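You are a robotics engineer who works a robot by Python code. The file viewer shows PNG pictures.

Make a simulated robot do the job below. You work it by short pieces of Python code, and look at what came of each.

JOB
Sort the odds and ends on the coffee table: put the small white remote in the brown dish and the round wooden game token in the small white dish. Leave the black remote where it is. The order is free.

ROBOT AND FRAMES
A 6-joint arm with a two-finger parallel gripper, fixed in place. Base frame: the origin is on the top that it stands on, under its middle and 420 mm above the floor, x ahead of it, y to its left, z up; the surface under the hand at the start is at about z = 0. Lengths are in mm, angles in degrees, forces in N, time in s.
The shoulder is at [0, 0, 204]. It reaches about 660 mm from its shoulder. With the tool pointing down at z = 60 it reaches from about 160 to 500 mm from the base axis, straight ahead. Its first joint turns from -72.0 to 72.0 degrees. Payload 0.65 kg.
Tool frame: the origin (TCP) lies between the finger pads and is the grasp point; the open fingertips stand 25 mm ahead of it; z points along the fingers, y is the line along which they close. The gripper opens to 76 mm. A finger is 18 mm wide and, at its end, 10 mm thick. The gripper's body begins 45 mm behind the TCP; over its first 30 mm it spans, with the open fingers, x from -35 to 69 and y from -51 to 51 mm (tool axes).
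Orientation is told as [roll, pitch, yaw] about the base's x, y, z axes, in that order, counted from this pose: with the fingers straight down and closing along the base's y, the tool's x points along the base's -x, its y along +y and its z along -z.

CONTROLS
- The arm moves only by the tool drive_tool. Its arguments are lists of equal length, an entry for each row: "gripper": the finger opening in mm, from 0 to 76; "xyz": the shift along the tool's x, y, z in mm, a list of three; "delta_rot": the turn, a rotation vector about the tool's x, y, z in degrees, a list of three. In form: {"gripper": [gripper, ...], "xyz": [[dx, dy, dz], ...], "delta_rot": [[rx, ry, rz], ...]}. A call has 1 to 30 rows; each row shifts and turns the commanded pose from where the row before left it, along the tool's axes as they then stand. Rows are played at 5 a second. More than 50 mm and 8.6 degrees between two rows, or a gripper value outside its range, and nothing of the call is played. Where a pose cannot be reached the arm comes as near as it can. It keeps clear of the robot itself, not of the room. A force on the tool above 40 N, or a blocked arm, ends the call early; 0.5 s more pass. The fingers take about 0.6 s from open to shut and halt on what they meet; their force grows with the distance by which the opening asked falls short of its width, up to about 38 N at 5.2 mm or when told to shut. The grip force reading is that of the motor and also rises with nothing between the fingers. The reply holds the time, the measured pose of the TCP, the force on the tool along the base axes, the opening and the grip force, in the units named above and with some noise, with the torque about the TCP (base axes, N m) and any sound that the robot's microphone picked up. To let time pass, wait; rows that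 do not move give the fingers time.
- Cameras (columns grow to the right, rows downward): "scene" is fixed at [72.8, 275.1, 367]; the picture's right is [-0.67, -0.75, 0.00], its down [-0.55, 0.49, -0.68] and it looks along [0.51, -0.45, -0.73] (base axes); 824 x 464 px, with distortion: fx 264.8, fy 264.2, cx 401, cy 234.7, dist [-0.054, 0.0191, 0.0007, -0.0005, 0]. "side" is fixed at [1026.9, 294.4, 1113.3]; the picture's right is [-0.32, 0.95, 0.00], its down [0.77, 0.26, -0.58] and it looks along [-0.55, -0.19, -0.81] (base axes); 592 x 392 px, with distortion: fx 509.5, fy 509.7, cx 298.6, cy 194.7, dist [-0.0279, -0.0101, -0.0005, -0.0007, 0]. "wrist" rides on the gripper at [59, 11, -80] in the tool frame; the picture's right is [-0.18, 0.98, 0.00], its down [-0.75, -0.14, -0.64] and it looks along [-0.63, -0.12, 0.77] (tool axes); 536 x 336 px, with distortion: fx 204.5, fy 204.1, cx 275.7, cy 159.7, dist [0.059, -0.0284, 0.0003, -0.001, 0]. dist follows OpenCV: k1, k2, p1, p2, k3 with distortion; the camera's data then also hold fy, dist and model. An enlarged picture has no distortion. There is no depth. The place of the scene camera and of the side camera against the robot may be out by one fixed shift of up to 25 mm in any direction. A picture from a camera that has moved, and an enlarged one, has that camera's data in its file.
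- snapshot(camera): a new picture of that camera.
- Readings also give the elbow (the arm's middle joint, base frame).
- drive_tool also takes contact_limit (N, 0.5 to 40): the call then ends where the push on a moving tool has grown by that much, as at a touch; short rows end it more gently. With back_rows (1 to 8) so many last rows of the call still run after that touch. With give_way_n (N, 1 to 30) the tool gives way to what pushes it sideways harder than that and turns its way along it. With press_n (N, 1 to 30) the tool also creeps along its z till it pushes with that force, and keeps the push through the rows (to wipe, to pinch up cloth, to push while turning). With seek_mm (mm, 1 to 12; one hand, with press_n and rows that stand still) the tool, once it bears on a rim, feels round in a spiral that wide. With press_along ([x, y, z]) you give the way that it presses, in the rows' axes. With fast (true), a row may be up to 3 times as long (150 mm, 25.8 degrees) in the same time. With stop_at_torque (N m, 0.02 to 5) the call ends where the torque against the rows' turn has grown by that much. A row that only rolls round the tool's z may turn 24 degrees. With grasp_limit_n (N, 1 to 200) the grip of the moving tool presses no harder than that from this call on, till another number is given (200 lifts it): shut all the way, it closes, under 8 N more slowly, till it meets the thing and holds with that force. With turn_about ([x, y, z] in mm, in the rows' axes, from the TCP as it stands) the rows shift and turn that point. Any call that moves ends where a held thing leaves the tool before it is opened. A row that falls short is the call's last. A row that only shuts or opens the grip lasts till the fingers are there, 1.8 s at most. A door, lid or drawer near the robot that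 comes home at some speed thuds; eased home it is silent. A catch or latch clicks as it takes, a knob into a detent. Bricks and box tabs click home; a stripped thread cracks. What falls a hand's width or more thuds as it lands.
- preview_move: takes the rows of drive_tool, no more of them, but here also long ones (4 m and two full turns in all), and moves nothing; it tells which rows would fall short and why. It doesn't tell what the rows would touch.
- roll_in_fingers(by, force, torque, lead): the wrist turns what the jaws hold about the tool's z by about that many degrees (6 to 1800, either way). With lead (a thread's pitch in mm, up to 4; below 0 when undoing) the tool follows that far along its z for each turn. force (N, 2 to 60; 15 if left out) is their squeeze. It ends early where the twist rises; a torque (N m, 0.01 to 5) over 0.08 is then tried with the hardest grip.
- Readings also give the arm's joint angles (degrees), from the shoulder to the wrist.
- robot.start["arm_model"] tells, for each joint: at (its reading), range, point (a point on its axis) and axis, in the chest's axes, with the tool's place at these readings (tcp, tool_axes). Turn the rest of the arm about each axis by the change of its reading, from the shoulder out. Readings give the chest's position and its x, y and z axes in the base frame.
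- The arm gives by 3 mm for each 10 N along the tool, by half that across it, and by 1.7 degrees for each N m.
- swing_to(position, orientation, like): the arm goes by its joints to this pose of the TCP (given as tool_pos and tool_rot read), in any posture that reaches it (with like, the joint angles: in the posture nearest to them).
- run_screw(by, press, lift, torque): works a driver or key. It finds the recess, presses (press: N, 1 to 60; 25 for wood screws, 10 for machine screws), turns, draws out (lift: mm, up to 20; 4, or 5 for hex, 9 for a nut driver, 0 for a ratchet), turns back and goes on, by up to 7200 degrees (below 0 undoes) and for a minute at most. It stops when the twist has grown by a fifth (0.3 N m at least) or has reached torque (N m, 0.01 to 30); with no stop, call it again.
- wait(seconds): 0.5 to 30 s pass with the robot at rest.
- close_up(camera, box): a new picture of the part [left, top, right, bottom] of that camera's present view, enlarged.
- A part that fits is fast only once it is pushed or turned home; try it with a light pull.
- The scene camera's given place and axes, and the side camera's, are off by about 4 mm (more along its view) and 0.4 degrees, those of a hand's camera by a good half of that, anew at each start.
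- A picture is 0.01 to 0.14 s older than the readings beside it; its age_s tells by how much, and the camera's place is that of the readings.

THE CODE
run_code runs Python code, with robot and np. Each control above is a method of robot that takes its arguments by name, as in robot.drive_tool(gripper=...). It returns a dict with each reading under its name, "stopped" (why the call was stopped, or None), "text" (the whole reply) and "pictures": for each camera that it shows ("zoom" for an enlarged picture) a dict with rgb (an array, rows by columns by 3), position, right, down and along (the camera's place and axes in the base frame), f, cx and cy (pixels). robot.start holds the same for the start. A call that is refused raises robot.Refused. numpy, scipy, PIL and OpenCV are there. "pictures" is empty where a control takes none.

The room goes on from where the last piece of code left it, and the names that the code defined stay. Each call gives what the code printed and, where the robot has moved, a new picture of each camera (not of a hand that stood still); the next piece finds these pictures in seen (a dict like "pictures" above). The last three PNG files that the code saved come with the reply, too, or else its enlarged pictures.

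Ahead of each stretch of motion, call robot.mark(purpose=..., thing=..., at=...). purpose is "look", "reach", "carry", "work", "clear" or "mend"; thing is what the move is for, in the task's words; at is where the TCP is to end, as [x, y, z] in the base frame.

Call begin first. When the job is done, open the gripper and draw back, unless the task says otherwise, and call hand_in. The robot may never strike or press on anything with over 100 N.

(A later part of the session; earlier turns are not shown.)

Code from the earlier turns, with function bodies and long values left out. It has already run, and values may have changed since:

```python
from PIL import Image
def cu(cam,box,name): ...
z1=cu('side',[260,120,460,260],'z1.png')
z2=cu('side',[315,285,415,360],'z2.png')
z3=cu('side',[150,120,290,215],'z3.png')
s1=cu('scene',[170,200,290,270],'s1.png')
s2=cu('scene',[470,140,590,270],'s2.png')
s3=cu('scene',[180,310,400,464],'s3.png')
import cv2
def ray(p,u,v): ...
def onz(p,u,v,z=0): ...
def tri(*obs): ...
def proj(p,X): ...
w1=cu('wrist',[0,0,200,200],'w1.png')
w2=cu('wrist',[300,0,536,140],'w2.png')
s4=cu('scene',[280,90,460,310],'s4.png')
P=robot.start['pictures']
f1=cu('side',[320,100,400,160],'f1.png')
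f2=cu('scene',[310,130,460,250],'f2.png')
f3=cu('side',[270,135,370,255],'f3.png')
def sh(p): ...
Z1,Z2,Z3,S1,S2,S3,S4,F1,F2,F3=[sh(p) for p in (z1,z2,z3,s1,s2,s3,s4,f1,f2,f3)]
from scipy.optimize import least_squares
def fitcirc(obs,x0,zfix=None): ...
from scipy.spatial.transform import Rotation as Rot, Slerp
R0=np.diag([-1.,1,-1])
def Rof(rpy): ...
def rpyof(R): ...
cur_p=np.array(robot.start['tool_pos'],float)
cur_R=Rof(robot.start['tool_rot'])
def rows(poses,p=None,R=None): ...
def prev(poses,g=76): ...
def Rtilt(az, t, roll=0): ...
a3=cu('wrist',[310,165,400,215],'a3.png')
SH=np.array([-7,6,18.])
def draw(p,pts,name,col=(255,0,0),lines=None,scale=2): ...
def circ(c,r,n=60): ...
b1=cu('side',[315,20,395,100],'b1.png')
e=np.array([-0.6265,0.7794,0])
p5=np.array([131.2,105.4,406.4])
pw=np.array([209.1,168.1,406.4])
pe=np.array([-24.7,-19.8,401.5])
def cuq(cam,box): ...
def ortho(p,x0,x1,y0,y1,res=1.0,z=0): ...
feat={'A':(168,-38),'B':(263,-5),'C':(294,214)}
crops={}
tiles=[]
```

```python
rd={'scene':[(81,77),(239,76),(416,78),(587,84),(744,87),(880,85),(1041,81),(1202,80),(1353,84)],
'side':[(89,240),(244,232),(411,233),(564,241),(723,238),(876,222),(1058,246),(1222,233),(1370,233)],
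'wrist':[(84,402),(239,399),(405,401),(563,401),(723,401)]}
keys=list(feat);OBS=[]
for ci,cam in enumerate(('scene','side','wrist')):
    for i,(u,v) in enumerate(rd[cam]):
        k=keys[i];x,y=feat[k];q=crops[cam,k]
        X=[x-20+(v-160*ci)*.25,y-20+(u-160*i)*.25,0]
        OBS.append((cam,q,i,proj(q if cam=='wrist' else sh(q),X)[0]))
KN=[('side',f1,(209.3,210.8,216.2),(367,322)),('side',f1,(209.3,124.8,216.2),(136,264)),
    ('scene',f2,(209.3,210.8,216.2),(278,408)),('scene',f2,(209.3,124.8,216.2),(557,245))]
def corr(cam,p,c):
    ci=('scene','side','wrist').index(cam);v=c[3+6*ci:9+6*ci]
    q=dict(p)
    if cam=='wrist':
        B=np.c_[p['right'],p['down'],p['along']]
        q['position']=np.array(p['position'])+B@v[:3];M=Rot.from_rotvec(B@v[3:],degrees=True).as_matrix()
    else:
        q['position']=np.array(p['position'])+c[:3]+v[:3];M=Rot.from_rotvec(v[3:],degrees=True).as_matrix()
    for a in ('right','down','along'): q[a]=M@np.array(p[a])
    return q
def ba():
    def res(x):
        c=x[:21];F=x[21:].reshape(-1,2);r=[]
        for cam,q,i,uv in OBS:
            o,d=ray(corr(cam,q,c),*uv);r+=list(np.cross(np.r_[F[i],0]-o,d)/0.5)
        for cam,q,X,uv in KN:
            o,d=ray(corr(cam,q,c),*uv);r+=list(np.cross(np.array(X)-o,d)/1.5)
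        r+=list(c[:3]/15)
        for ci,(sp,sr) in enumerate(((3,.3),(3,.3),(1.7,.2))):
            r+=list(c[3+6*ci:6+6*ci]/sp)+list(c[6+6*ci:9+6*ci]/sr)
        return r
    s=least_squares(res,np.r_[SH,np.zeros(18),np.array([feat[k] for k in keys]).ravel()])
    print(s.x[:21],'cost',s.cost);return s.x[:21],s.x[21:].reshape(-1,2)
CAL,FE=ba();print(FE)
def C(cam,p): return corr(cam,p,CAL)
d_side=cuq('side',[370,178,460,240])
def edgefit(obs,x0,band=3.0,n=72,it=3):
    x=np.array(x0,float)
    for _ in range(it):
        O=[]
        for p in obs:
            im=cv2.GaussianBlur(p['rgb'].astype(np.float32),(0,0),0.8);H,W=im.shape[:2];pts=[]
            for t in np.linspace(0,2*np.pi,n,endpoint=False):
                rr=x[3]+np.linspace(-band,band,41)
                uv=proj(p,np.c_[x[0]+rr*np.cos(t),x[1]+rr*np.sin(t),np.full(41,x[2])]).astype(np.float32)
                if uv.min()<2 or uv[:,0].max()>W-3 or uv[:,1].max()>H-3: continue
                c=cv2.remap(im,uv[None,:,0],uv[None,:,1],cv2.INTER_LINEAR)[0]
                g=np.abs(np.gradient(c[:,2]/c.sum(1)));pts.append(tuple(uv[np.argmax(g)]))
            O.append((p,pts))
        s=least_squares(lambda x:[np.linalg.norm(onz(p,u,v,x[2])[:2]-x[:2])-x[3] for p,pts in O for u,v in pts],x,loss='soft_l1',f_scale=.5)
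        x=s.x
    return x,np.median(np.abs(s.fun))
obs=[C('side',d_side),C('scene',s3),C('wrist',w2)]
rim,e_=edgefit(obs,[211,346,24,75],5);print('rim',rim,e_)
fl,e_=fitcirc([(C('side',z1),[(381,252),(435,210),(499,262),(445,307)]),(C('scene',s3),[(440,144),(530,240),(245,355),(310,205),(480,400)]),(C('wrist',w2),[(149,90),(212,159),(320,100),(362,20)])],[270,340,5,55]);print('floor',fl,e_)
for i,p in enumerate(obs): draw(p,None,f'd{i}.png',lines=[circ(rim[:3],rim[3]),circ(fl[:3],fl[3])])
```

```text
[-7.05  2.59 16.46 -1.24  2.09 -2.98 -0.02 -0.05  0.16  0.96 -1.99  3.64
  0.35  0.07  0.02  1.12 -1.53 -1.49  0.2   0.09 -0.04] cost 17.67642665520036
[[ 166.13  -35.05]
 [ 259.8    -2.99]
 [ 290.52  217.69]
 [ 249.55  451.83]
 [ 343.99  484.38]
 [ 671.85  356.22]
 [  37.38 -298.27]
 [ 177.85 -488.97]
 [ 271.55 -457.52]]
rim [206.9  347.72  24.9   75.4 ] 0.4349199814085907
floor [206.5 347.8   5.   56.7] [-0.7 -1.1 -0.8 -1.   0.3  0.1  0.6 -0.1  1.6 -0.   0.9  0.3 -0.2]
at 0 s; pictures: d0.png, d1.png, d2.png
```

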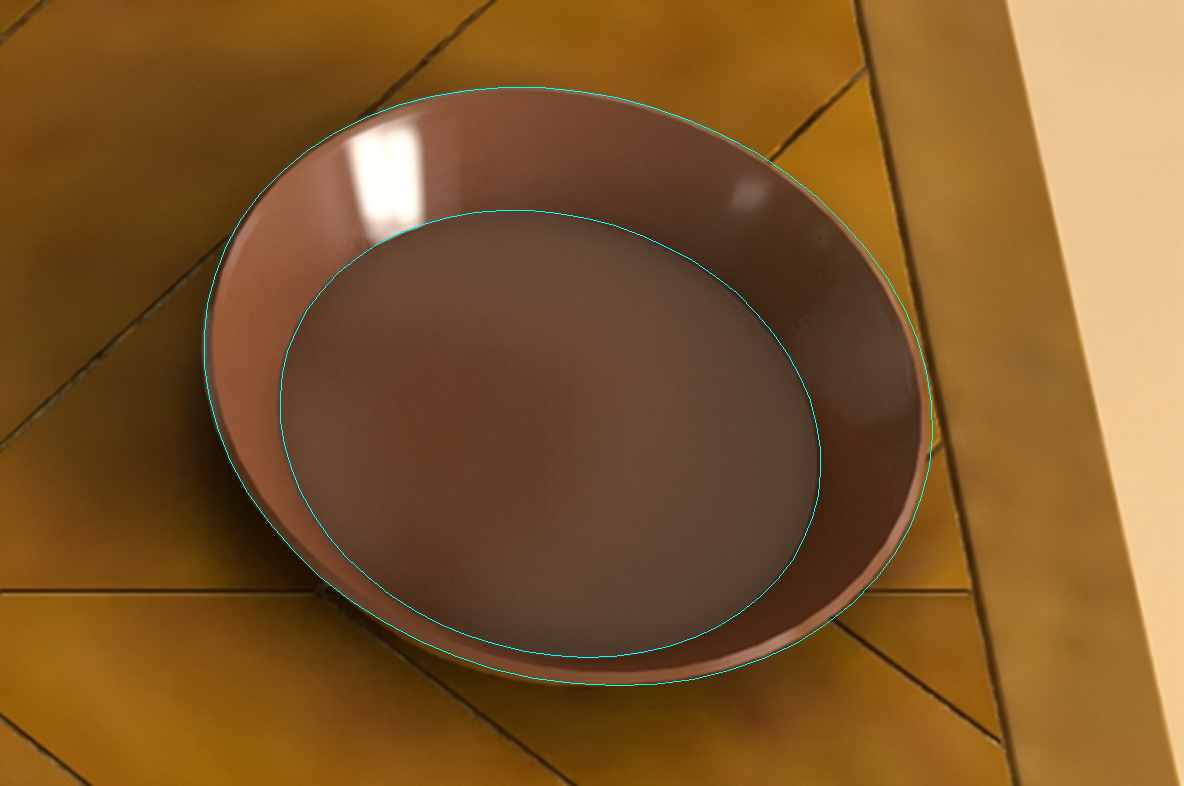

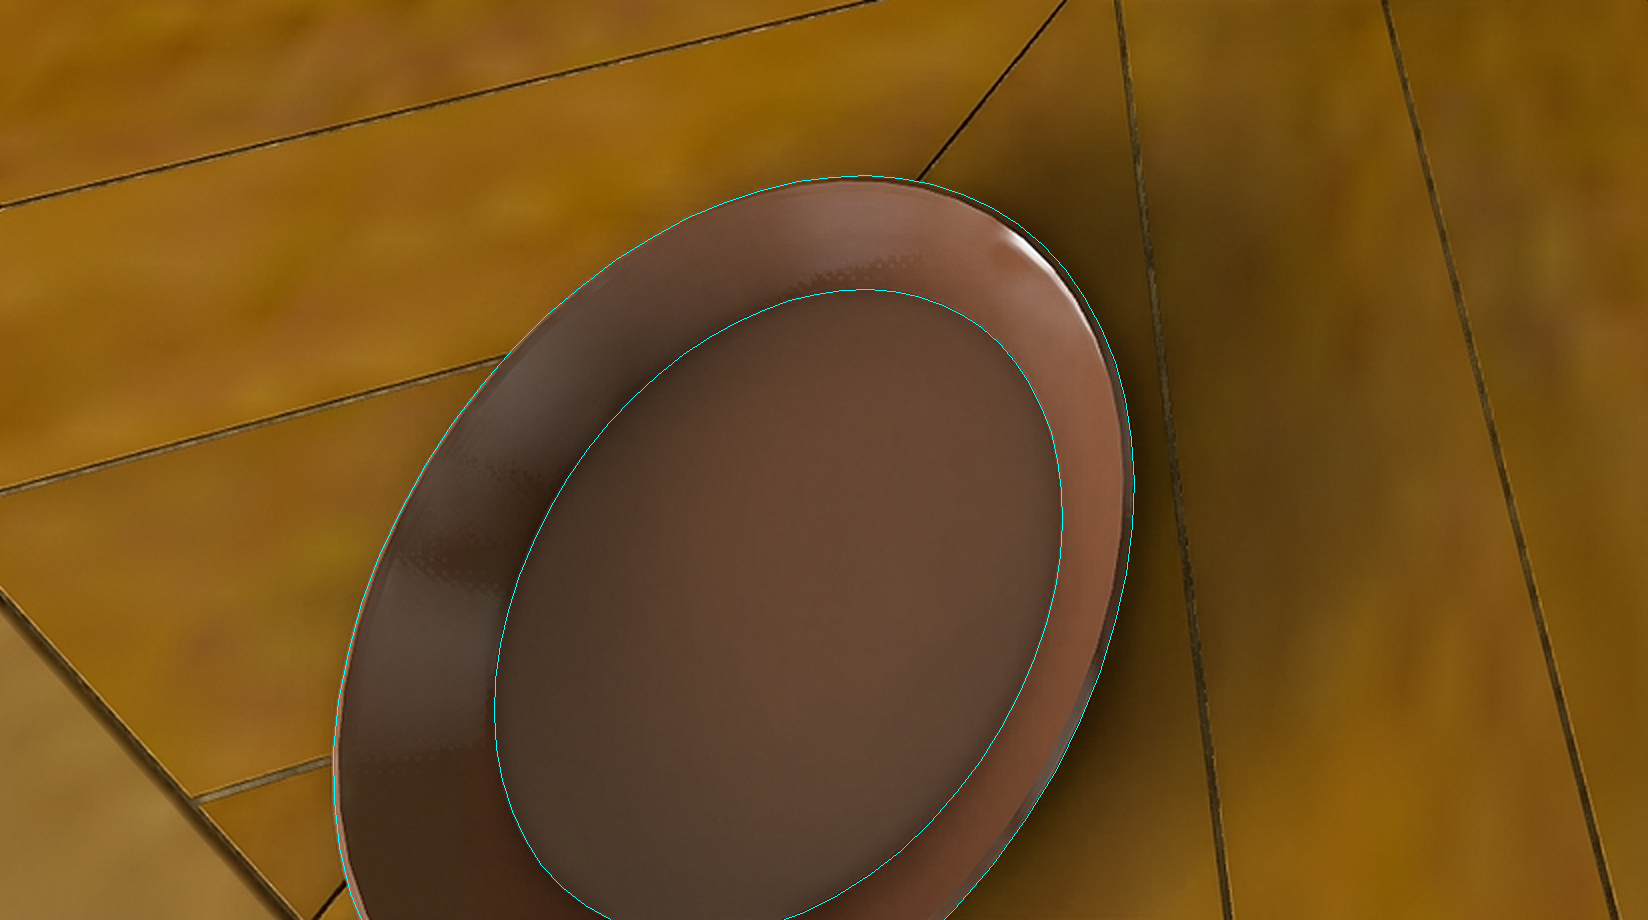

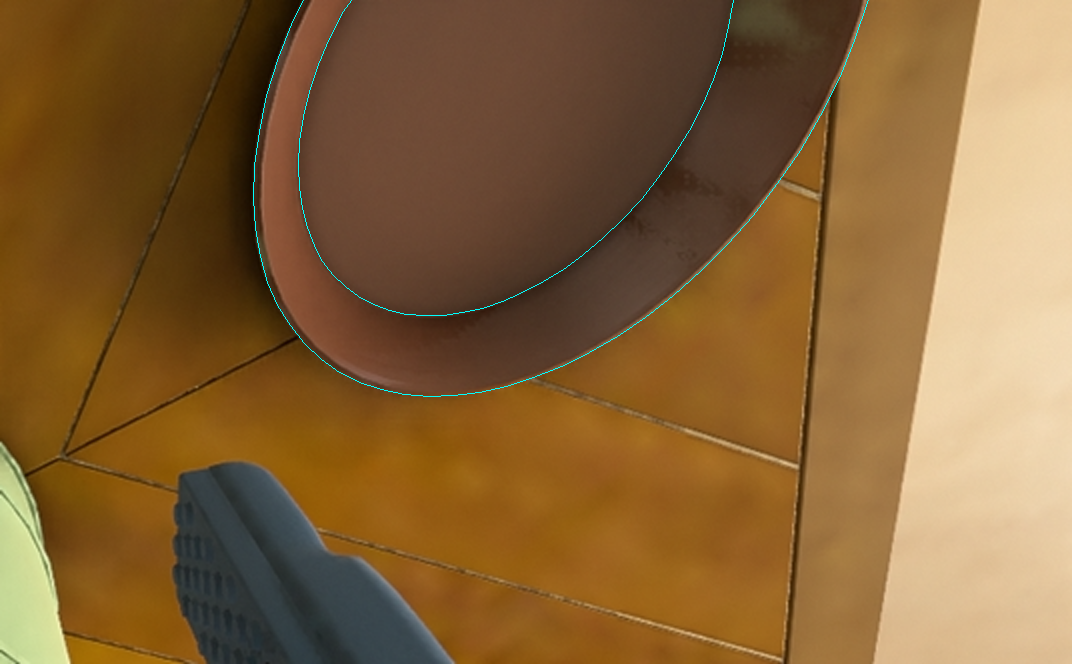

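```python
print('white rim',fitcirc([(C('side',z3),[(61,257),(128,201),(183,240),(115,296)]),(C('scene',s2),[(254,95),(300,71),(370,111),(325,134)]),(C('wrist',w1),[(160,250),(241,285),(185,243),(215,293)])],[320,-285,20,40]))
print('can rim',fitcirc([(C('side',f3),[(218,108),(305,43),(393,110),(305,180)]),(C('scene',s4),[(276,112),(300,78),(300,145),(365,162),(440,148)])],[350,100,220,50]))
print('can base',fitcirc([(C('side',f3),[(295,379),(225,355),(370,350)]),(C('scene',s4),[(415,433),(340,408),(490,400)])],[350,100,0,80],0))
print([onz(C('side',z2),u,v,12) for u,v in [(217,98),(176,155),(390,301),(429,240)]])
print('IO',tri((C('side',z2),371,230),(C('scene',s1),229,238)))
print('MODE',tri((C('side',z2),305,186),(C('scene',s1),360,203)))
print('token',tri((C('side',z3),451,107),(C('scene',s2),447,370),(C('wrist',w1),173,53)))
def Rx(a):return Rot.from_euler('x',a,degrees=True).as_matrix()
def Ry(a):return Rot.from_euler('y',a,degrees=True).as_matrix()
def Rz(a):return Rot.from_euler('z',a,degrees=True).as_matrix()
sd=lambda a:np.sin(np.radians(a));cd=lambda a:np.cos(np.radians(a))
def fk(q):
    az,a,b,j5,j6,j7=q
    r=200*sd(a)+200*sd(b)+100;z=204+200*cd(a)+200*cd(b)
    R=Rz(az)@Rx(j5)@Ry(j6-90)@R0@Rz(j7)
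    return np.array([r*cd(az),r*sd(az),z])+166*R[:,2],R
def ik(p,R):
    w=np.array(p)-166*R[:,2];az=np.degrees(np.arctan2(w[1],w[0]))
    r=np.hypot(*w[:2])-100;z=w[2]-204;d=np.hypot(r,z)
    m=np.degrees(np.arctan2(r,z));h=np.degrees(np.arccos(d/400)) if d<=400 else np.nan
    t=Rz(-az)@R[:,2];j6=np.degrees(np.arccos(t[0]));j5=np.degrees(np.arctan2(t[1],-t[2]))
    M=(Rz(az)@Rx(j5)@Ry(j6-90)@R0).T@R
    return np.array([az,m-h,m+h,j5,j6,np.degrees(np.arctan2(M[1,0],M[0,0]))])
print(ik(cur_p,cur_R))
DC=np.array([206.9,347.7])
for hd in (58,65,75,85,90,95,100):
  for t in (24,28,32,36):
    R=Rz(hd-90)@Rx(t)@R0;u=np.array([cd(hd),sd(hd),0])
    p=np.r_[DC,15]-66*u-17*R[:,2]
    print(hd,t,p,ik(p,R),prev([(p-80*R[:,2],R),(p,R)],30)['text'][:110])
```

```text
white rim (array([ 320.4, -282.5,   20.1,   40.1]), array([ 0.2, -0.3,  0. , -0.4, -0.1,  1. , -0. , -0.2, -0.3,  0.4,  0.6,
       -0.9]))
can rim (array([319.7, 124. , 233.8,  60.9]), array([-0.1, -0.3, -0.7, -0.5, -0.8,  1.3, -0.5,  2. , -0.5]))
can base (array([320.5, 124.5,   0. ,  80.1]), array([-0.3,  0.1, -0.3, -0.9,  1. ,  0.3]))
[array([515.99, 260.68,  12.  ]), array([548.19, 250.42,  12.  ]), array([582.63, 356.28,  12.  ]), array([550.43, 366.36,  12.  ])]
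IO (array([558.9, 341.1,  23.5]), [0.4, 0.4])
MODE (array([548.7, 308.7,  23.5]), [0.2, 0.2])
token (array([ 129. , -123. ,   13.8]), [0.2, 1.2, 1.2])
[38.76 -9.17 88.35 -0.06 89.92 38.76]
58 24 [168.26 285.86  30.53] [ 59.91  32.04 163.1   -0.85  66.01  92.09] every row is in reach
58 28 [167.7  284.96  30.01] [ 59.99  33.01 167.35  -1.06  62.02  92.26] every row is in reach
58 32 [167.15 284.09  29.42] [ 60.08  34.78 172.06  -1.3   58.02  92.46] would fall short: row 2 (row 2: joint 3 at its end (1 is at the shoulder); short by 25.0 mm and 0.0 degrees; n
58 36 [166.63 283.25  28.75] [ 60.18  37.43 177.26  -1.58  54.03  92.69] would fall short: row 2 (row 2: joint 3 at its end (1 is at the shoulder); short by 47.0 mm and 0.0 degrees; n
65 24 [176.08 281.62  30.53] [ 56.2   32.15 162.89   3.9   66.3   80.38] every row is in reach
65 28 [175.63 280.65  30.01] [ 55.81  33.11 167.1    4.86  62.39  79.61] every row is in reach
65 32 [175.2  279.72  29.42] [ 55.39  34.85 171.75   5.96  58.5   78.71] would fall short: row 2 (row 2: joint 3 at its end (1 is at the shoulder); short by 23.0 mm and 0.0 degrees; n
65 36 [174.78 278.83  28.75] [ 54.95  37.46 176.87   7.22  54.64  77.65] would fall short: row 2 (row 2: joint 3 at its end (1 is at the shoulder); short by 46.0 mm and 0.0 degrees; n
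75 24 [188.03 277.27  30.53] [ 51.19  32.93 161.52  10.19  68.15  64.22] every row is in reach
75 28 [187.75 276.24  30.01] [ 50.18  33.83 165.43  12.58  64.78  62.35] every row is in reach
75 32 [187.49 275.25  29.42] [ 49.12  35.43 169.71  15.26  61.53  60.23] would fall short: row 2 (row 2: joint 3 at its end (1 is at the shoulder); short by 16.0 mm and 0.0 degrees; n
75 36 [187.23 274.3   28.75] [ 48.02  37.78 174.36  18.24  58.41  57.82] would fall short: row 2 (row 2: joint 3 at its end (1 is at the shoulder); short by 38.0 mm and 0.0 degrees; n
85 24 [200.55 275.06  30.53] [ 46.87  34.45 159.02  15.37  71.34  49.33] every row is in reach
85 28 [200.45 274.    30.01] [ 45.4   35.28 162.45  18.72  68.79  46.86] every row is in reach
85 32 [200.36 272.98  29.42] [ 43.89  36.69 166.15  22.34  66.47  44.18] every row is in reach
85 36 [200.28 272.    28.75] [ 42.35  38.71 170.09  26.21  64.39  41.29] would fall short: row 2 (row 2: joint 3 at its end (1 is at the shoulder); short by 19.0 mm and 0.0 degrees; n
90 24 [206.9  274.79  30.53] [ 45.05  35.48 157.43  17.46  73.27  42.46] every row is in reach
90 28 [206.9  273.72  30.01] [ 43.42  36.29 160.59  21.12  71.17  39.88] every row is in reach
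90 32 [206.9  272.69  29.42] [ 41.76  37.62 163.96  24.99  69.33  37.13] every row is in reach
90 36 [206.9  271.71  28.75] [ 40.09  39.5  167.52  29.07  67.76  34.25] would fall short: row 2 (row 2: joint 3 at its end (1 is at the shoulder); short by 4.0 mm and 0.0 degrees; no
95 24 [213.25 275.06  30.53] [ 43.48  36.69 155.64  19.22  75.34  35.98] every row is in reach
95 28 [213.35 274.    30.01] [ 41.73  37.5  158.51  23.08  73.69  33.38] every row is in reach
95 32 [213.44 272.98  29.42] [ 39.97  38.77 161.56  27.11  72.32  30.68] every row is in reach
95 36 [213.52 272.    28.75] [ 38.21  40.53 164.75  31.29  71.22  27.91] every row is in reach
100 24 [219.56 275.89  30.53] [ 42.16  38.07 153.68  20.65  77.5   29.87] every row is in reach
100 28 [219.75 274.84  30.01] [ 40.34  38.89 156.27  24.65  76.28  27.33] every row is in reach
100 32 [219.93 273.83  29.42] [ 38.52  40.14 159.    28.77  75.35  24.74] every row is in reach
100 36 [220.1  272.86  28.75] [ 36.71  41.81 161.83  32.98  74.68  22.15] every row is in reach
at 0 s; pictures: scene, wrist, side
```

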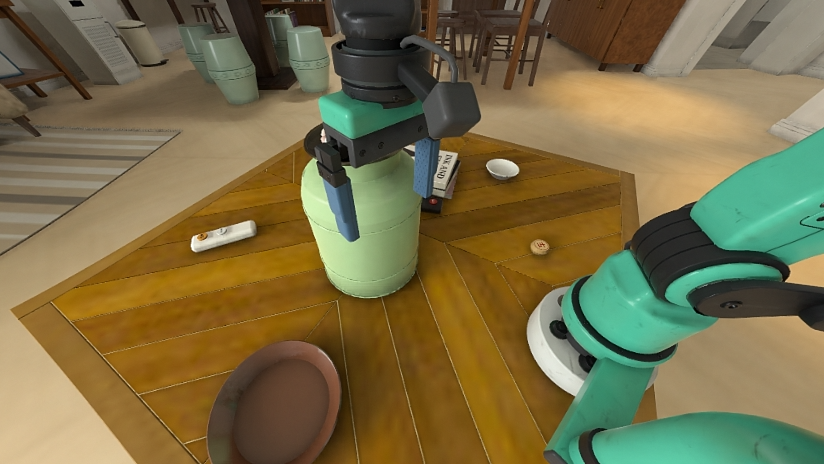

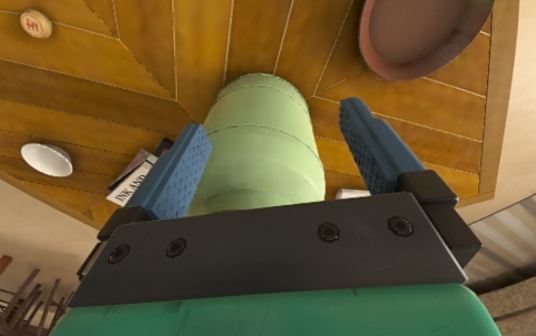

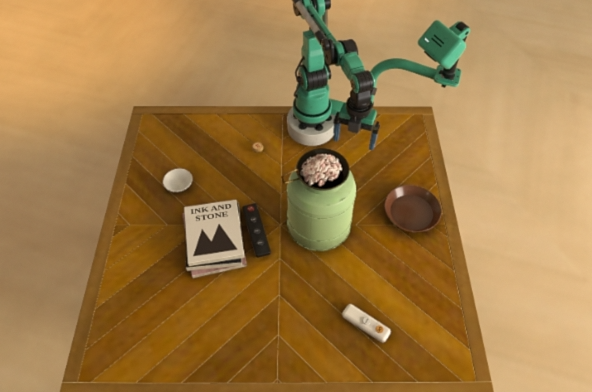

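```python
from scipy.interpolate import PchipInterpolator, CubicSpline
def box(x,y,z,s=8):
    ax=[np.linspace(a,b,max(2,int((b-a)/s)+2)) for a,b in (x,y,z)]
    G=np.array(np.meshgrid(*ax,indexing='ij')).reshape(3,-1).T
    m=np.zeros(len(G),bool)
    for i,(a,b) in enumerate((x,y,z)): m|=np.isclose(G[:,i],a)|np.isclose(G[:,i],b)
    return G[m]
def handpts(w):
    h=w/2
    return np.vstack([box((-9,9),(h,h+10),(5,25),4),box((-9,9),(-h-10,-h),(5,25),4),box((-10,10),(h,h+15),(-62,5)),box((-10,10),(-h-15,-h),(-62,5)),
      box((-20,20),(-44,44),(-85,-45)),box((-42,-20),(-15,15),(-90,-50)),box((30,78),(-10,32),(-105,-62)),box((-31,31),(-31,31),(-110,-85)),box((-24,24),(-24,24),(-166,-110))])
WS=54.
def dishpts(zr=7,ws=WS):
    a=np.array([0,sd(ws),cd(ws)]);n=np.array([0,cd(ws),-sd(ws)]);c=np.array([0,0,zr])+74*a
    t=np.linspace(0,360,90,endpoint=False)
    return np.vstack([c+n*h+r*(np.outer(cd(t),a)+np.outer(sd(t),[1,0,0])) for r,h in ((75.4,0),(67,-13),(58,-26),(30,-26))])
CAN=np.array([320.3,124.3]);prof=np.array([(83,0),(83,175),(70,197),(54,208),(62,235),(45,262),(0,275)],float)
profd=np.vstack([np.linspace(prof[i],prof[i+1],40 if i==0 else 10) for i in range(len(prof)-1)])
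def dcan(X):
    r=np.linalg.norm(X[:,:2]-CAN,axis=1);d=np.hypot(r[:,None]-profd[:,0],X[:,2:3]-profd[:,1]).min(1)
    ins=(r<np.interp(X[:,2],prof[:,1],prof[:,0]))&(X[:,2]<275)
    return np.where(ins,-d,d).min()
def armpts(q):
    az,a,b,j5=q[:4];E=np.array([200*sd(a),0,204+200*cd(a)]);Q=E+200*np.array([sd(b),0,cd(b)])
    L=[box((0,200),(-22,10),(-20,20),12)@Ry(b-90).T+E,box((0,200),(-48,-36),(-10,10),8)@Ry(b-90).T+E+[0,0,45],
       box((-26,26),(-42,36),(-26,58),12)+Q,box((-12,12),(-51,-36),(33,57))+Q,box((-30,30),(-51,45),(-30,60),12)+E,box((20,123),(-25,25),(-23,23),12)@Rx(j5).T+Q]
    return np.vstack(L)@Rz(az).T
def check(poses,w=16,held=None,verbose=True):
    out=[]
    ws=np.broadcast_to(w,len(poses))
    for (p,R),wi in zip(poses,ws):
        q=ik(p,R);H=handpts(wi)@R.T+p;A=armpts(q)
        row=[dcan(A),dcan(H),H[:,2].min()]
        if held is not None:
            D=held@R.T+p;row+=[dcan(D),D[:,2].min(),np.linalg.norm(D-[45,298,409],axis=1).min()-70]
        out.append(row)
        if verbose: print(np.round(p),np.round(q),np.round(row,1))
    print('min arm-can, hand-can, hand z, [held-can, held z, held-cam]',np.min(out,0).round(1),'rows',len(poses))
def timed(fine,vmax=40,wmax=7.8,ease=True):
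    # fine: dense list of poses -> rows with eased speed
    ds=[max(np.linalg.norm(b[0]-a[0])/vmax,np.degrees(Rot.from_matrix(a[1].T@b[1]).magnitude())/wmax) for a,b in zip(fine,fine[1:])]
    s=np.r_[0,np.cumsum(ds)];n=1
    while True:
        v=np.array([min(1,(i+1)/3,(n-i)/3) for i in range(n)])
        if v.sum()>=s[-1]:break
        n+=1
    tg=np.cumsum(v)/v.sum()*s[-1]
    return [fine[min(int(np.argmin(np.abs(s-t))),len(fine)-1)] for t in tg[:-1]]+[fine[-1]]
def jpath(qs,ts=None,**k):
    qs=np.array(qs,float);ts=np.arange(len(qs)) if ts is None else np.array(ts,float)
    f=PchipInterpolator(ts,qs);return timed([fk(q) for q in f(np.linspace(ts[0],ts[-1],900))],**k)
def cpath(ps,ts=None,**k):
    ts=np.arange(len(ps)) if ts is None else np.array(ts,float);Rr=ps[0][1]
    V=np.array([np.r_[p,Rot.from_matrix(R@Rr.T).as_rotvec()] for p,R in ps]);f=PchipInterpolator(ts,V)
    return timed([(v[:3],Rot.from_rotvec(v[3:]).as_matrix()@Rr) for v in f(np.linspace(ts[0],ts[-1],900))],**k)
HD,TL=89,33
Rg=Rz(HD-90)@Rx(TL)@R0;u=np.array([cd(HD),sd(HD),0])
pg=np.r_[DC,18.5]-68.9*u-16*Rg[:,2]
print('grasp',pg,ik(pg,Rg),'tip',pg+25*Rg[:,2])
pre=pg-35*Rg[:,2]
path1=cpath([(cur_p,cur_R),(pg-95*Rg[:,2]+[-4,6,0],Rz(HD-90)@Rx(26)@R0),(pre,Rg)],[0,1,1.5])
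check(path1+[(pg,Rg)],np.r_[np.linspace(70,15,len(path1)),15])
def Rhoe(h,e): return Rz(h)@Ry(e)@np.array([[0,0,1],[-1,0,0],[0,-1,0.]])
DP=dishpts()
def hoe(tip,h,e,DP=DP):
    R=Rhoe(h,e);return np.array(tip,float)-R@DP[0],R
h1=hoe([579.5,281,4],-13,0);h0=hoe([579.5,281,45],-13,0)
print(ik(*h1),ik(*h0))
path2=jpath([ik(pg+[0,0,20],Rg),[52,40,125,10,55,30],[53,62,108,-50,48,8],ik(*h0)],[0,1,2,3]);check(path2+[h1],4,DP)
path3=cpath([h1,hoe([480,315,4],-12,8),hoe([378,345,4],-8,18)],vmax=15);check(path3,4,DP)
print(prev(path1+[(pg,Rg)]+path2[::3]+[h1]+path3[2::3],15)['text'])
```

```text
grasp [205.55 270.1   31.92] [ 41.38  36.76 164.89  25.63  68.46  37.43] tip [205.78 283.71  10.95]
[208. 172. 232.] [ 39. -10.  91.   2.  89.  39.] [119.5  32.8 204.9]
[206. 180. 212.] [ 38. -11.  97.   5.  86.  38.] [ 99.9  25.2 182.4]
[203. 192. 181.] [ 37. -11. 107.  10.  82.  37.] [ 71.4  23.5 148.7]
[201. 206. 151.] [ 37.  -7. 118.  15.  78.  36.] [ 50.9  17.3 116.3]
[201. 220. 121.] [ 37.   0. 131.  20.  75.  36.] [35.7 11.6 85.6]
[201. 235.  91.] [ 38.  11. 145.  24.  72.  35.] [25.2 11.  56.4]
[204. 246.  71.] [ 38.  20. 154.  26.  71.  35.] [17.6 11.3 38.3]
[205. 251.  61.] [ 38.  25. 158.  27.  70.  34.] [13.1 11.8 30.8]
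[206. 270.  32.] [ 41.  37. 165.  26.  68.  37.] [ 9.5 16.1  1.4]
min arm-can, hand-can, hand z, [held-can, held z, held-cam] [ 9.5 11.   1.4] rows 9
[ 46.23  83.29 120.83 -90.    59.23  -0.  ] [ 46.23  74.44 117.32 -90.    59.23  -0.  ]
[210. 281.  56.] [ 42.  30. 156.  26.  67.  37.] [ 21.4  17.4  28.3 100.6  18.4 305.8]
[220. 304.  64.] [ 44.  31. 151.  25.  65.  37.] [ 33.3  25.   36.4 118.3  27.1 304.2]
[236. 338.  78.] [ 47.  33. 142.  22.  62.  36.] [ 40.2  47.9  49.5 146.3  36.8 305.4]
[253. 369.  92.] [ 50.  35. 134.  18.  59.  34.] [ 49.2  78.5  63.4 173.1  43.4 311. ]
[271. 391. 104.] [ 52.  38. 128.  13.  56.  31.] [ 61.  103.5  74.7 190.6  45.9 319.6]
[292. 403. 112.] [ 52.  41. 123.   7.  54.  29.] [ 67.  115.4  82.8 198.6  44.  331.2]
[310. 407. 116.] [ 52.  44. 120.   1.  53.  26.] [ 69.4 119.4  87.6 199.8  37.9 342.9]
[327. 409. 119.] [ 53.  46. 118.  -4.  52.  24.] [ 70.8 121.3  92.2 199.1  32.1 353.3]
[343. 410. 123.] [ 53.  48. 116. -10.  51.  22.] [ 72.  122.5  97.5 197.4  27.2 362.7]
[357. 410. 127.] [ 53.  50. 114. -16.  50.  19.] [ 73.1 124.1 102.1 195.2  23.7 370.9]
[371. 410. 132.] [ 53.  53. 112. -22.  50.  17.] [ 74.  120.8 106.2 192.7  18.6 378.4]
[385. 409. 138.] [ 53.  55. 111. -28.  49.  15.] [ 74.7 116.3 111.1 190.3  14.9 385. ]
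[397. 408. 143.] [ 53.  57. 110. -34.  49.  13.] [ 75.1 112.7 116.8 188.1  13.2 390.9]
[408. 407. 149.] [ 53.  59. 109. -40.  48.  11.] [ 75.  109.9 118.6 186.5  13.1 396. ]
[419. 406. 155.] [ 53.  61. 108. -47.  48.   9.] [ 74.1 107.8 121.3 185.1  14.6 400.8]
[428. 403. 159.] [ 53.  63. 108. -53.  48.   7.] [ 71.9 105.7 123.8 183.4  16.6 405.4]
[438. 397. 162.] [ 53.  65. 108. -60.  49.   6.] [ 68.  102.  126.9 179.7  19.7 410.6]
[450. 386. 165.] [ 52.  67. 109. -66.  50.   4.] [ 62.2  96.5 130.5 173.8  24.  416.2]
[461. 372. 168.] [ 51.  69. 110. -72.  51.   3.] [ 55.1  89.1 132.  165.9  29.1 422. ]
[472. 353. 169.] [ 50.  71. 112. -79.  53.   1.] [ 47.2  79.4 130.  155.6  34.8 427.8]
[481. 330. 168.] [ 48.  73. 114. -84.  56.   0.] [ 37.4  67.  126.9 142.8  40.3 433.2]
[486. 312. 167.] [ 47.  74. 116. -88.  58.   0.] [ 29.5  56.6 123.7 132.2  43.7 436.5]
[487. 302. 166.] [ 46.  74. 117. -90.  59.  -0.] [ 25.5  51.1 121.9 126.7  45.  437.8]
[487. 302. 125.] [ 46.  83. 121. -90.  59.  -0.] [ 17.6  51.1  80.9 126.7   4.  458.7]
min arm-can, hand-can, hand z, [held-can, held z, held-cam] [ 17.6  17.4  28.3 100.6   4.  304.2] rows 24
[483. 304. 125.] [ 47.  82. 122. -90.  60.  -0.] [ 20.9  51.2  81.8 123.8   4.  454.7]
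[474. 307. 127.] [ 48.  80. 123. -89.  61.  -1.] [ 27.5  51.9  83.7 117.9   4.1 446.5]
[461. 312. 129.] [ 49.  77. 125. -87.  62.  -1.] [ 37.2  53.5  86.6 109.5   4.1 434.5]
[447. 317. 131.] [ 51.  74. 126. -86.  64.  -2.] [ 44.9  54.9  89.5 101.7   4.1 422.5]
[434. 322. 133.] [ 53.  72. 127. -85.  65.  -2.] [ 53.   56.2  92.6  94.4   4.1 410.6]
[421. 326. 135.] [ 54.  69. 128. -83.  67.  -3.] [ 61.7  57.6  95.7  87.7   4.1 398.9]
[407. 330. 137.] [ 56.  67. 129. -82.  68.  -3.] [ 70.9  59.7  98.9  81.7   4.  387.1]
[394. 334. 138.] [ 58.  64. 129. -80.  70.  -3.] [ 80.2  62.7 102.2  76.5   4.  375.6]
[380. 338. 140.] [ 59.  62. 129. -79.  71.  -4.] [ 89.6  66.5 105.6  72.4   3.9 364.1]
[367. 342. 142.] [ 61.  59. 130. -77.  72.  -4.] [ 97.6  70.9 109.1  69.5   3.9 352.8]
[353. 346. 144.] [ 62.  57. 130. -75.  73.  -5.] [105.2  75.8 112.7  67.8   3.8 341.7]
[339. 349. 146.] [ 64.  54. 130. -73.  74.  -5.] [112.4  81.1 116.4  67.4   3.9 330.8]
[330. 351. 148.] [ 65.  53. 130. -72.  74.  -5.] [117.1  84.9 119.   67.8   4.  323.5]
[326. 352. 148.] [ 66.  52. 130. -71.  74.  -5.] [119.5  86.9 120.3  68.3   4.  319.9]
min arm-can, hand-can, hand z, [held-can, held z, held-cam] [ 20.9  51.2  81.8  67.4   3.8 319.9] rows 14
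every row is in reach
at 0 s; pictures: scene, wrist, side
```

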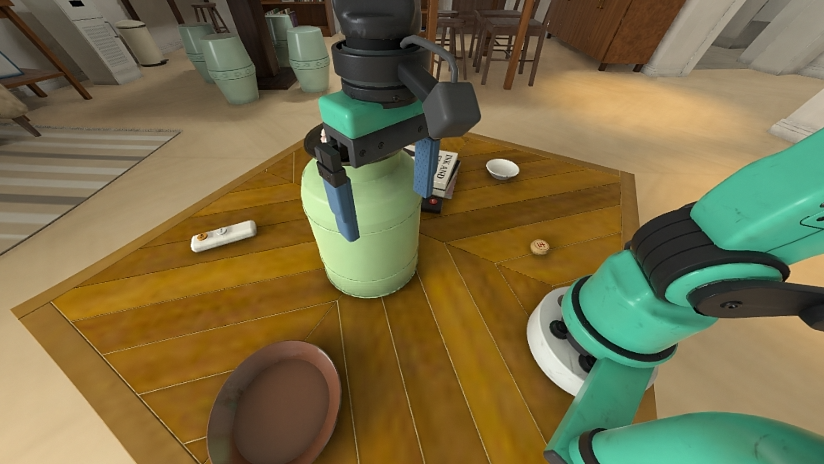

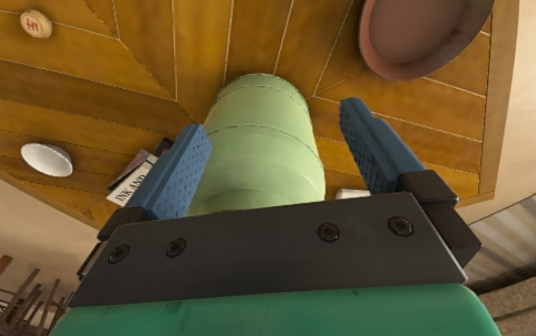

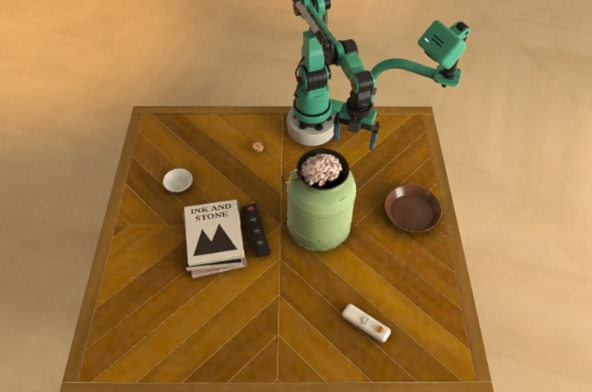

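```python
HD,TL=86,32
Rg=Rz(HD-90)@Rx(TL)@R0;u=np.array([cd(HD),sd(HD),0])
pg=np.r_[DC,18.5]-68.9*u-16*Rg[:,2]
pre=pg-27*Rg[:,2]
path1=cpath([(cur_p,cur_R),(np.array([198,232,135.]),Rz(HD-90)@Rx(19)@R0),(pre,Rg)],[0,1,1.7])
gs=np.r_[np.linspace(66,15,len(path1)-2),15,15]
check(path1+[(pg,Rg)],np.r_[gs,15])
t=prev(path1+[(pg,Rg)],15)['text'];print(t)
def go(poses,g,**kw):
    global cur_p,cur_R,last
    xyz,dr=rows(poses);g=[float(a) for a in np.broadcast_to(g,len(poses))]
    r=robot.drive_tool(gripper=g,xyz=xyz,delta_rot=dr,**kw);last=r
    if r['stopped'] is None: cur_p,cur_R=np.array(poses[-1][0],float),poses[-1][1]
    else: cur_p,cur_R=np.array(r['tool_pos'],float),Rof(r['tool_rot'])
    print(r['text']);print('aim',poses[-1][0],rpyof(poses[-1][1]),'stopped',r['stopped']);return r
ok=min(min(dcan(armpts(ik(p,R))),dcan(handpts(w)@R.T+p)) for (p,R),w in zip(path1,gs))
if t.startswith('every') and ok>15:
    robot.mark(purpose='reach',thing='brown dish (to draw the small white remote into reach)',at=pg.tolist())
    go(path1,gs)
```

```text
[208. 175. 232.] [39. -9. 91.  1. 89. 40.] [121.2  34.2 205.9]
[204. 189. 214.] [40. -9. 96.  4. 86. 42.] [105.5  30.3 185.3]
[201. 207. 185.] [ 42.  -7. 106.   7.  83.  44.] [ 84.   35.  154.2]
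[198. 224. 154.] [ 42.  -4. 117.  11.  79.  45.] [ 67.4  32.2 122.3]
[198. 237. 122.] [ 42.   2. 130.  15.  75.  44.] [51.3 26.9 90.2]
[199. 248.  89.] [ 42.  12. 144.  19.  71.  43.] [39.4 23.1 58.5]
[200. 254.  66.] [ 41.  21. 155.  22.  69.  41.] [28.7 22.8 35.9]
[201. 256.  55.] [ 41.  26. 160.  24.  68.  40.] [22.3 22.1 24.5]
[202. 271.  32.] [ 43.  36. 165.  23.  67.  42.] [19.4 25.8  1.6]
min arm-can, hand-can, hand z, [held-can, held z, held-cam] [19.4 22.1  1.6] rows 9
every row is in reach
clock: 2.0
tool_pos: [199.8, 256.9, 53.2]
tool_rot: [32.3, 0.1, -4.1]
wrist_force: [0.2, 0.3, 0.6]
moment: [-0.02, 0.0, 0.05]
width: 14.7
grasp_force: 0.1
joint angles: [-40.9, 26.6, 0.0, 160.6, 24.0, 67.8, 40.2]
elbow: [67.3, 56.3, 383.3]
joints allow a turn about the tool's z of: [130.0, -210.0]
chest position: [0.7, 0.5, 204.5]
chest axes: [[1.0, 0.0, 0.0], [0.0, 1.0, 0.0], [0.0, 0.0, 1.0]]
aim [200.5  256.24  54.97] [32.  0. -4.] stopped None
at 2 s; pictures: scene, wrist, side
```

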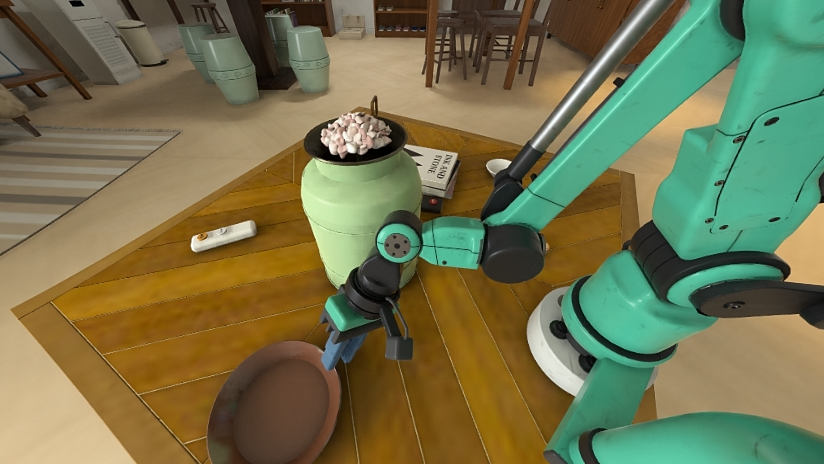

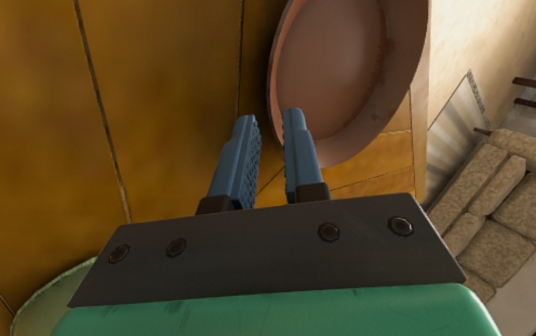

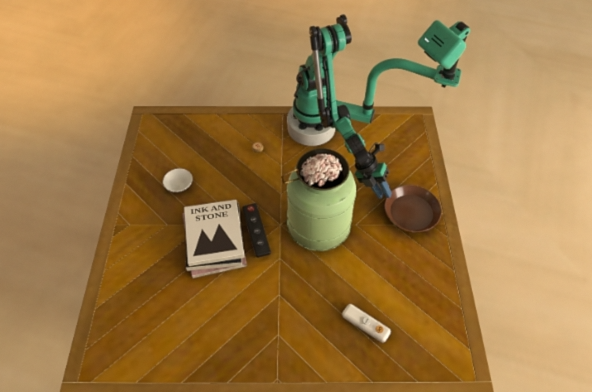

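```python
def fingers(p,R,w):
    L=[]
    for s in (1,-1):
        L.append(np.array([[-9,s*w/2,-20],[-9,s*w/2,25],[9,s*w/2,25],[9,s*w/2,-20]])@R.T+p)
        L.append(np.array([[-9,s*w/2,25],[-9,s*(w/2+10),25],[9,s*(w/2+10),25],[9,s*w/2,25]])@R.T+p)
    return L
r=robot.snapshot(camera='wrist');print(r['text'])
mp,mR=np.array(last['tool_pos']),Rof(last['tool_rot'])
g1=cuq('wrist',[200,0,440,200]);g2=cuq('scene',[260,300,420,410])
print(g1['position'],mp+mR@[59,11,-80])
L=[circ(rim[:3],rim[3]),circ(fl[:3],fl[3])]+fingers(mp,mR,14.7)
draw(C('wrist',g1),None,'g1.png',lines=L);draw(C('scene',g2),None,'g2.png',lines=L)
```

```text
taken
[138.9 225.8 127. ] [138.69 227.74 126.8 ]
at 2 s; pictures: g1.png, g2.png
```

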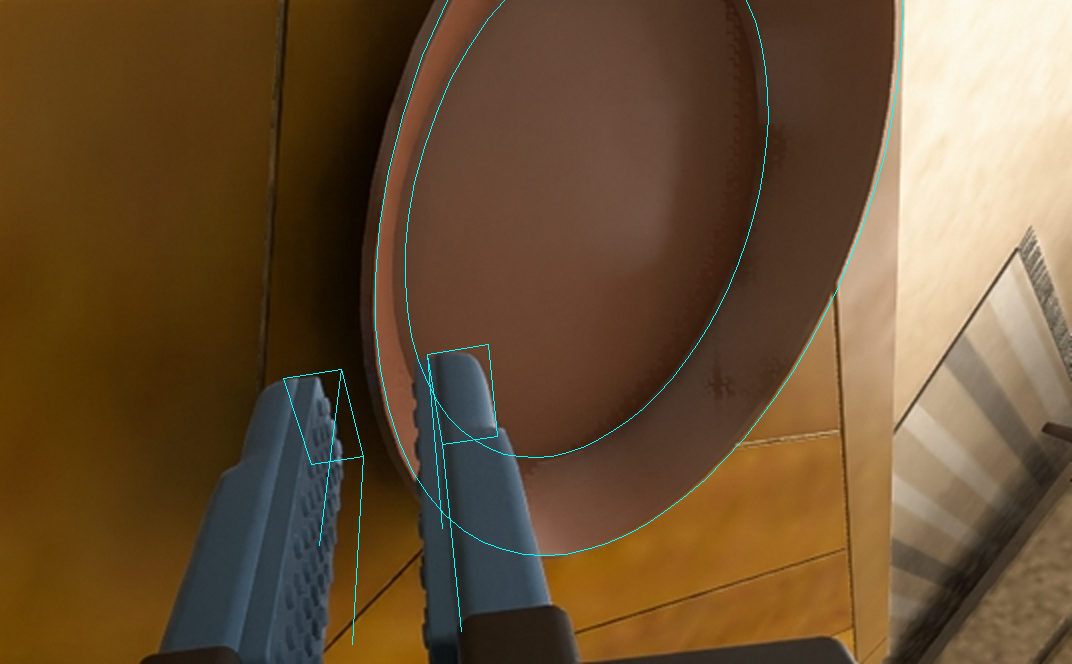

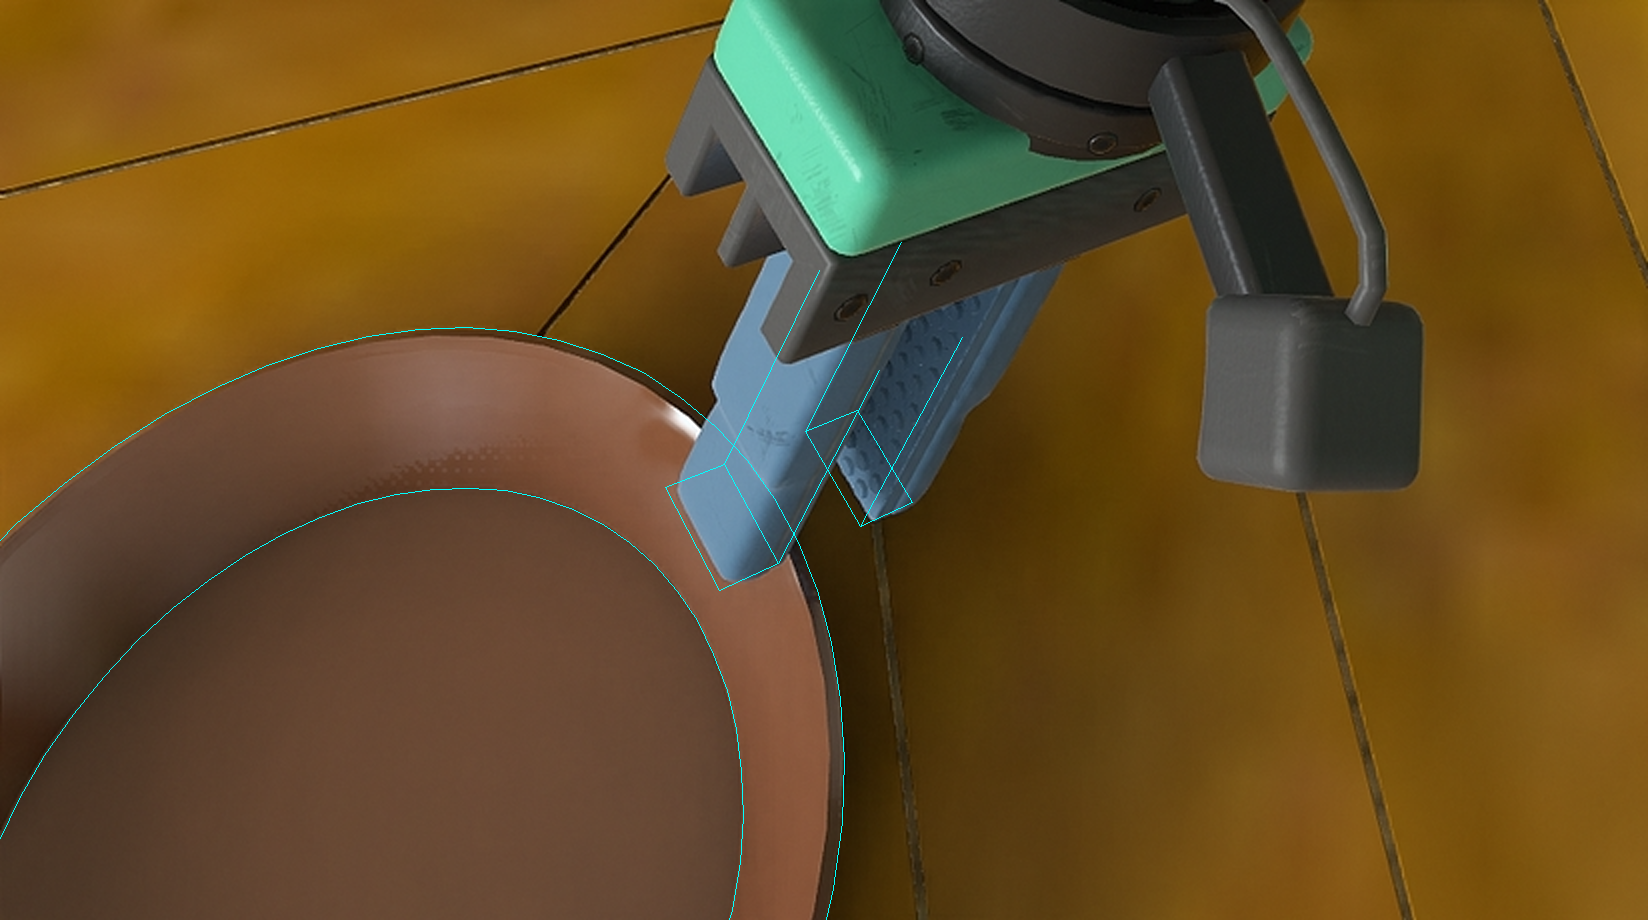

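```python
pg=pg+1.0*Rg[:,1]
r=go([(pg-12*Rg[:,2],Rg),(pg,Rg)],15,contact_limit=5)
if r['stopped'] is None:
    go([(pg,Rg)],0)
g1=cuq('wrist',[200,30,440,220]);g2=cuq('scene',[240,300,420,430])
```

```text
clock: 3.5
tool_pos: [201.9, 271.5, 31.4]
tool_rot: [32.0, 0.0, -3.9]
wrist_force: [-0.3, -0.1, -0.7]
moment: [-0.01, 0.03, 0.02]
width: 14.7
grasp_force: 0.0
joint angles: [-43.4, 35.9, 0.0, 165.4, 22.9, 67.0, 42.6]
elbow: [84.9, 80.5, 365.1]
joints allow a turn about the tool's z of: [130.0, -210.0]
chest position: [0.7, 0.5, 204.5]
chest axes: [[1.0, 0.0, 0.0], [0.0, 1.0, 0.0], [0.0, 0.0, 1.0]]
aim [201.56 271.36  32.6 ] [32.  0. -4.] stopped None
clock: 4.0
tool_pos: [202.3, 270.6, 32.0]
tool_rot: [32.1, 0.3, -4.0]
wrist_force: [0.7, 0.9, 2.2]
mean force: [0.32, 0.49, 2.01]
moment: [-0.01, 0.19, -0.05]
width: 3.8
grasp_force: 37.6
joint angles: [-43.1, 35.7, 0.0, 165.1, 23.2, 67.2, 42.5]
elbow: [85.7, 81.8, 366.7]
joints allow a turn about the tool's z of: [130.0, -210.0]
chest position: [0.7, 0.5, 204.5]
chest axes: [[1.0, 0.0, 0.0], [0.0, 1.0, 0.0], [0.0, 0.0, 1.0]]
aim [201.56 271.36  32.6 ] [32.  0. -4.] stopped None
at 4 s; pictures: scene, wrist, side, 093_zoom.png, 094_zoom.png
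```

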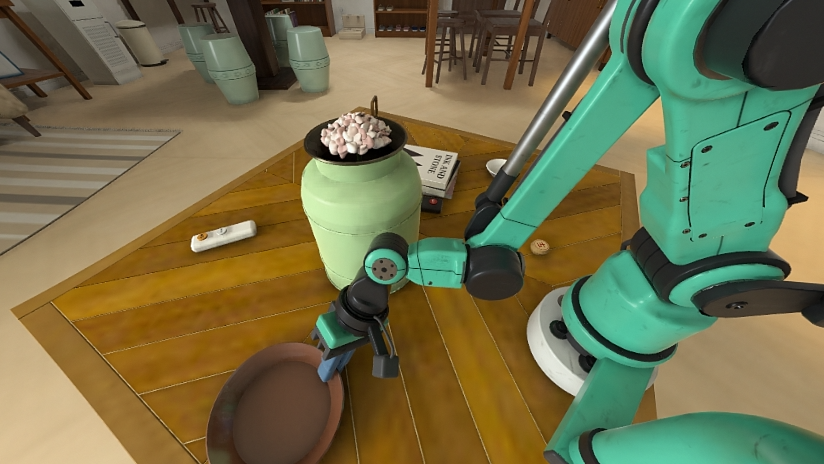

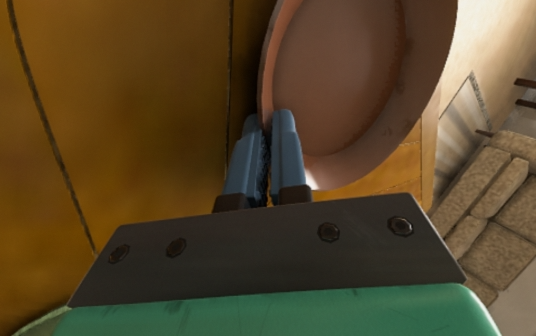

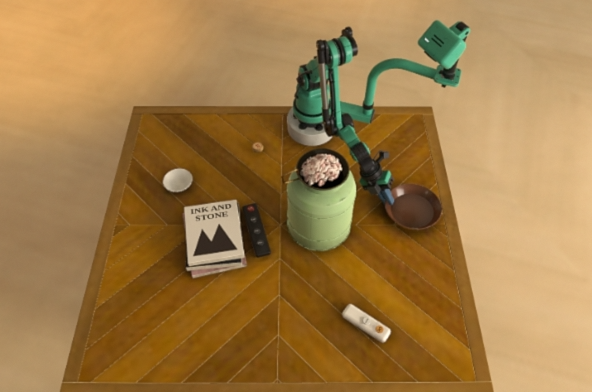

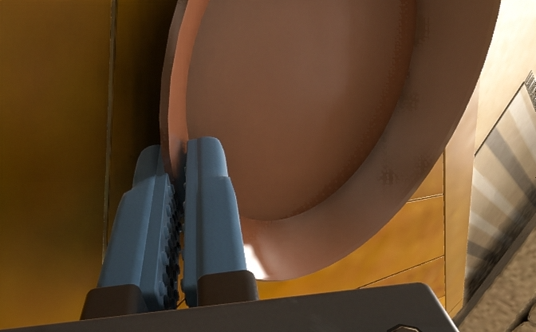

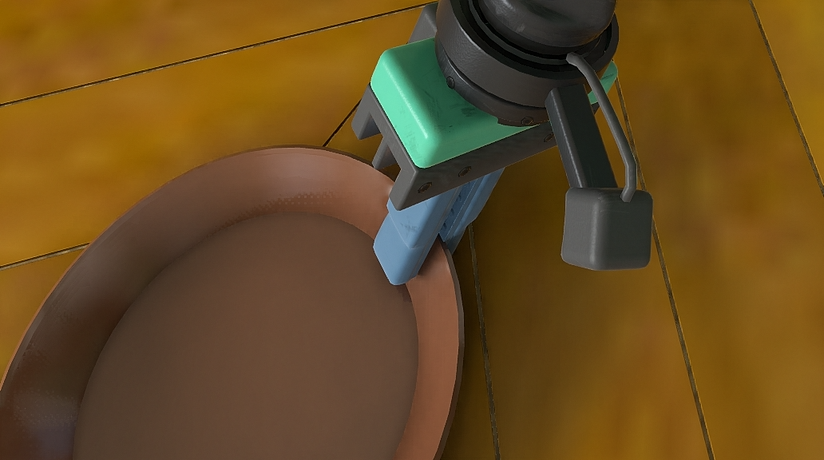

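```python
wg=cuq('wrist',[200,0,480,200])
pathL=jpath([ik(pg,Rg),ik(pg+[3,8,22],Rg),[48,30,139,19,62,38]],[0,1,2.6],vmax=26)
check(pathL,4,DP)
robot.mark(purpose='carry',thing='brown dish (to draw the small white remote into reach)',at=h1[0].tolist())
r=go(pathL+[pathL[-1]]*2,0)
g1=cuq('wrist',[200,0,480,200]);g3=cuq('side',[360,160,500,260])
```

```text
[201. 271.  41.] [ 43.  33. 163.  23.  67.  43.] [ 23.8  26.9  13.3  93.4  -0.2 318.2]
[204. 279.  54.] [ 44.  29. 157.  23.  67.  43.] [ 30.3  27.4  26.7  98.6  13.1 306.7]
[217. 297.  65.] [ 45.  29. 150.  22.  66.  42.] [ 38.6  30.2  36.7 111.5  23.4 303.4]
[228. 317.  76.] [ 47.  29. 145.  20.  64.  40.] [ 45.7  40.9  47.6 126.6  33.1 301.2]
[235. 329.  84.] [ 47.  30. 141.  20.  63.  39.] [ 46.2  50.9  55.2 137.5  39.2 300. ]
[238. 336.  88.] [ 48.  30. 139.  19.  62.  38.] [ 47.5  56.6  59.1 143.2  42.2 299.4]
min arm-can, hand-can, hand z, [held-can, held z, held-cam] [ 23.8  26.9  13.3  93.4  -0.2 299.4] rows 6
clock: 5.8
tool_pos: [238.3, 336.6, 86.8]
tool_rot: [32.3, -8.7, 2.5]
wrist_force: [-0.8, -0.7, -2.7]
mean force: [-0.08, 0.21, -2.2]
moment: [-0.21, -0.02, -0.03]
width: 3.1
grasp_force: 37.6
joint angles: [-48.2, 30.2, 0.0, 139.1, 18.7, 62.1, 38.4]
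elbow: [68.1, 75.4, 373.2]
joints allow a turn about the tool's z of: [130.0, -210.0]
chest position: [0.7, 0.5, 204.5]
chest axes: [[1.0, 0.0, 0.0], [0.0, 1.0, 0.0], [0.0, 0.0, 1.0]]
aim [238.31 335.98  87.68] [32.4  -8.59  2.72] stopped None
at 6 s; pictures: scene, wrist, side, 096_zoom.png, 098_zoom.png, 099_zoom.png
```

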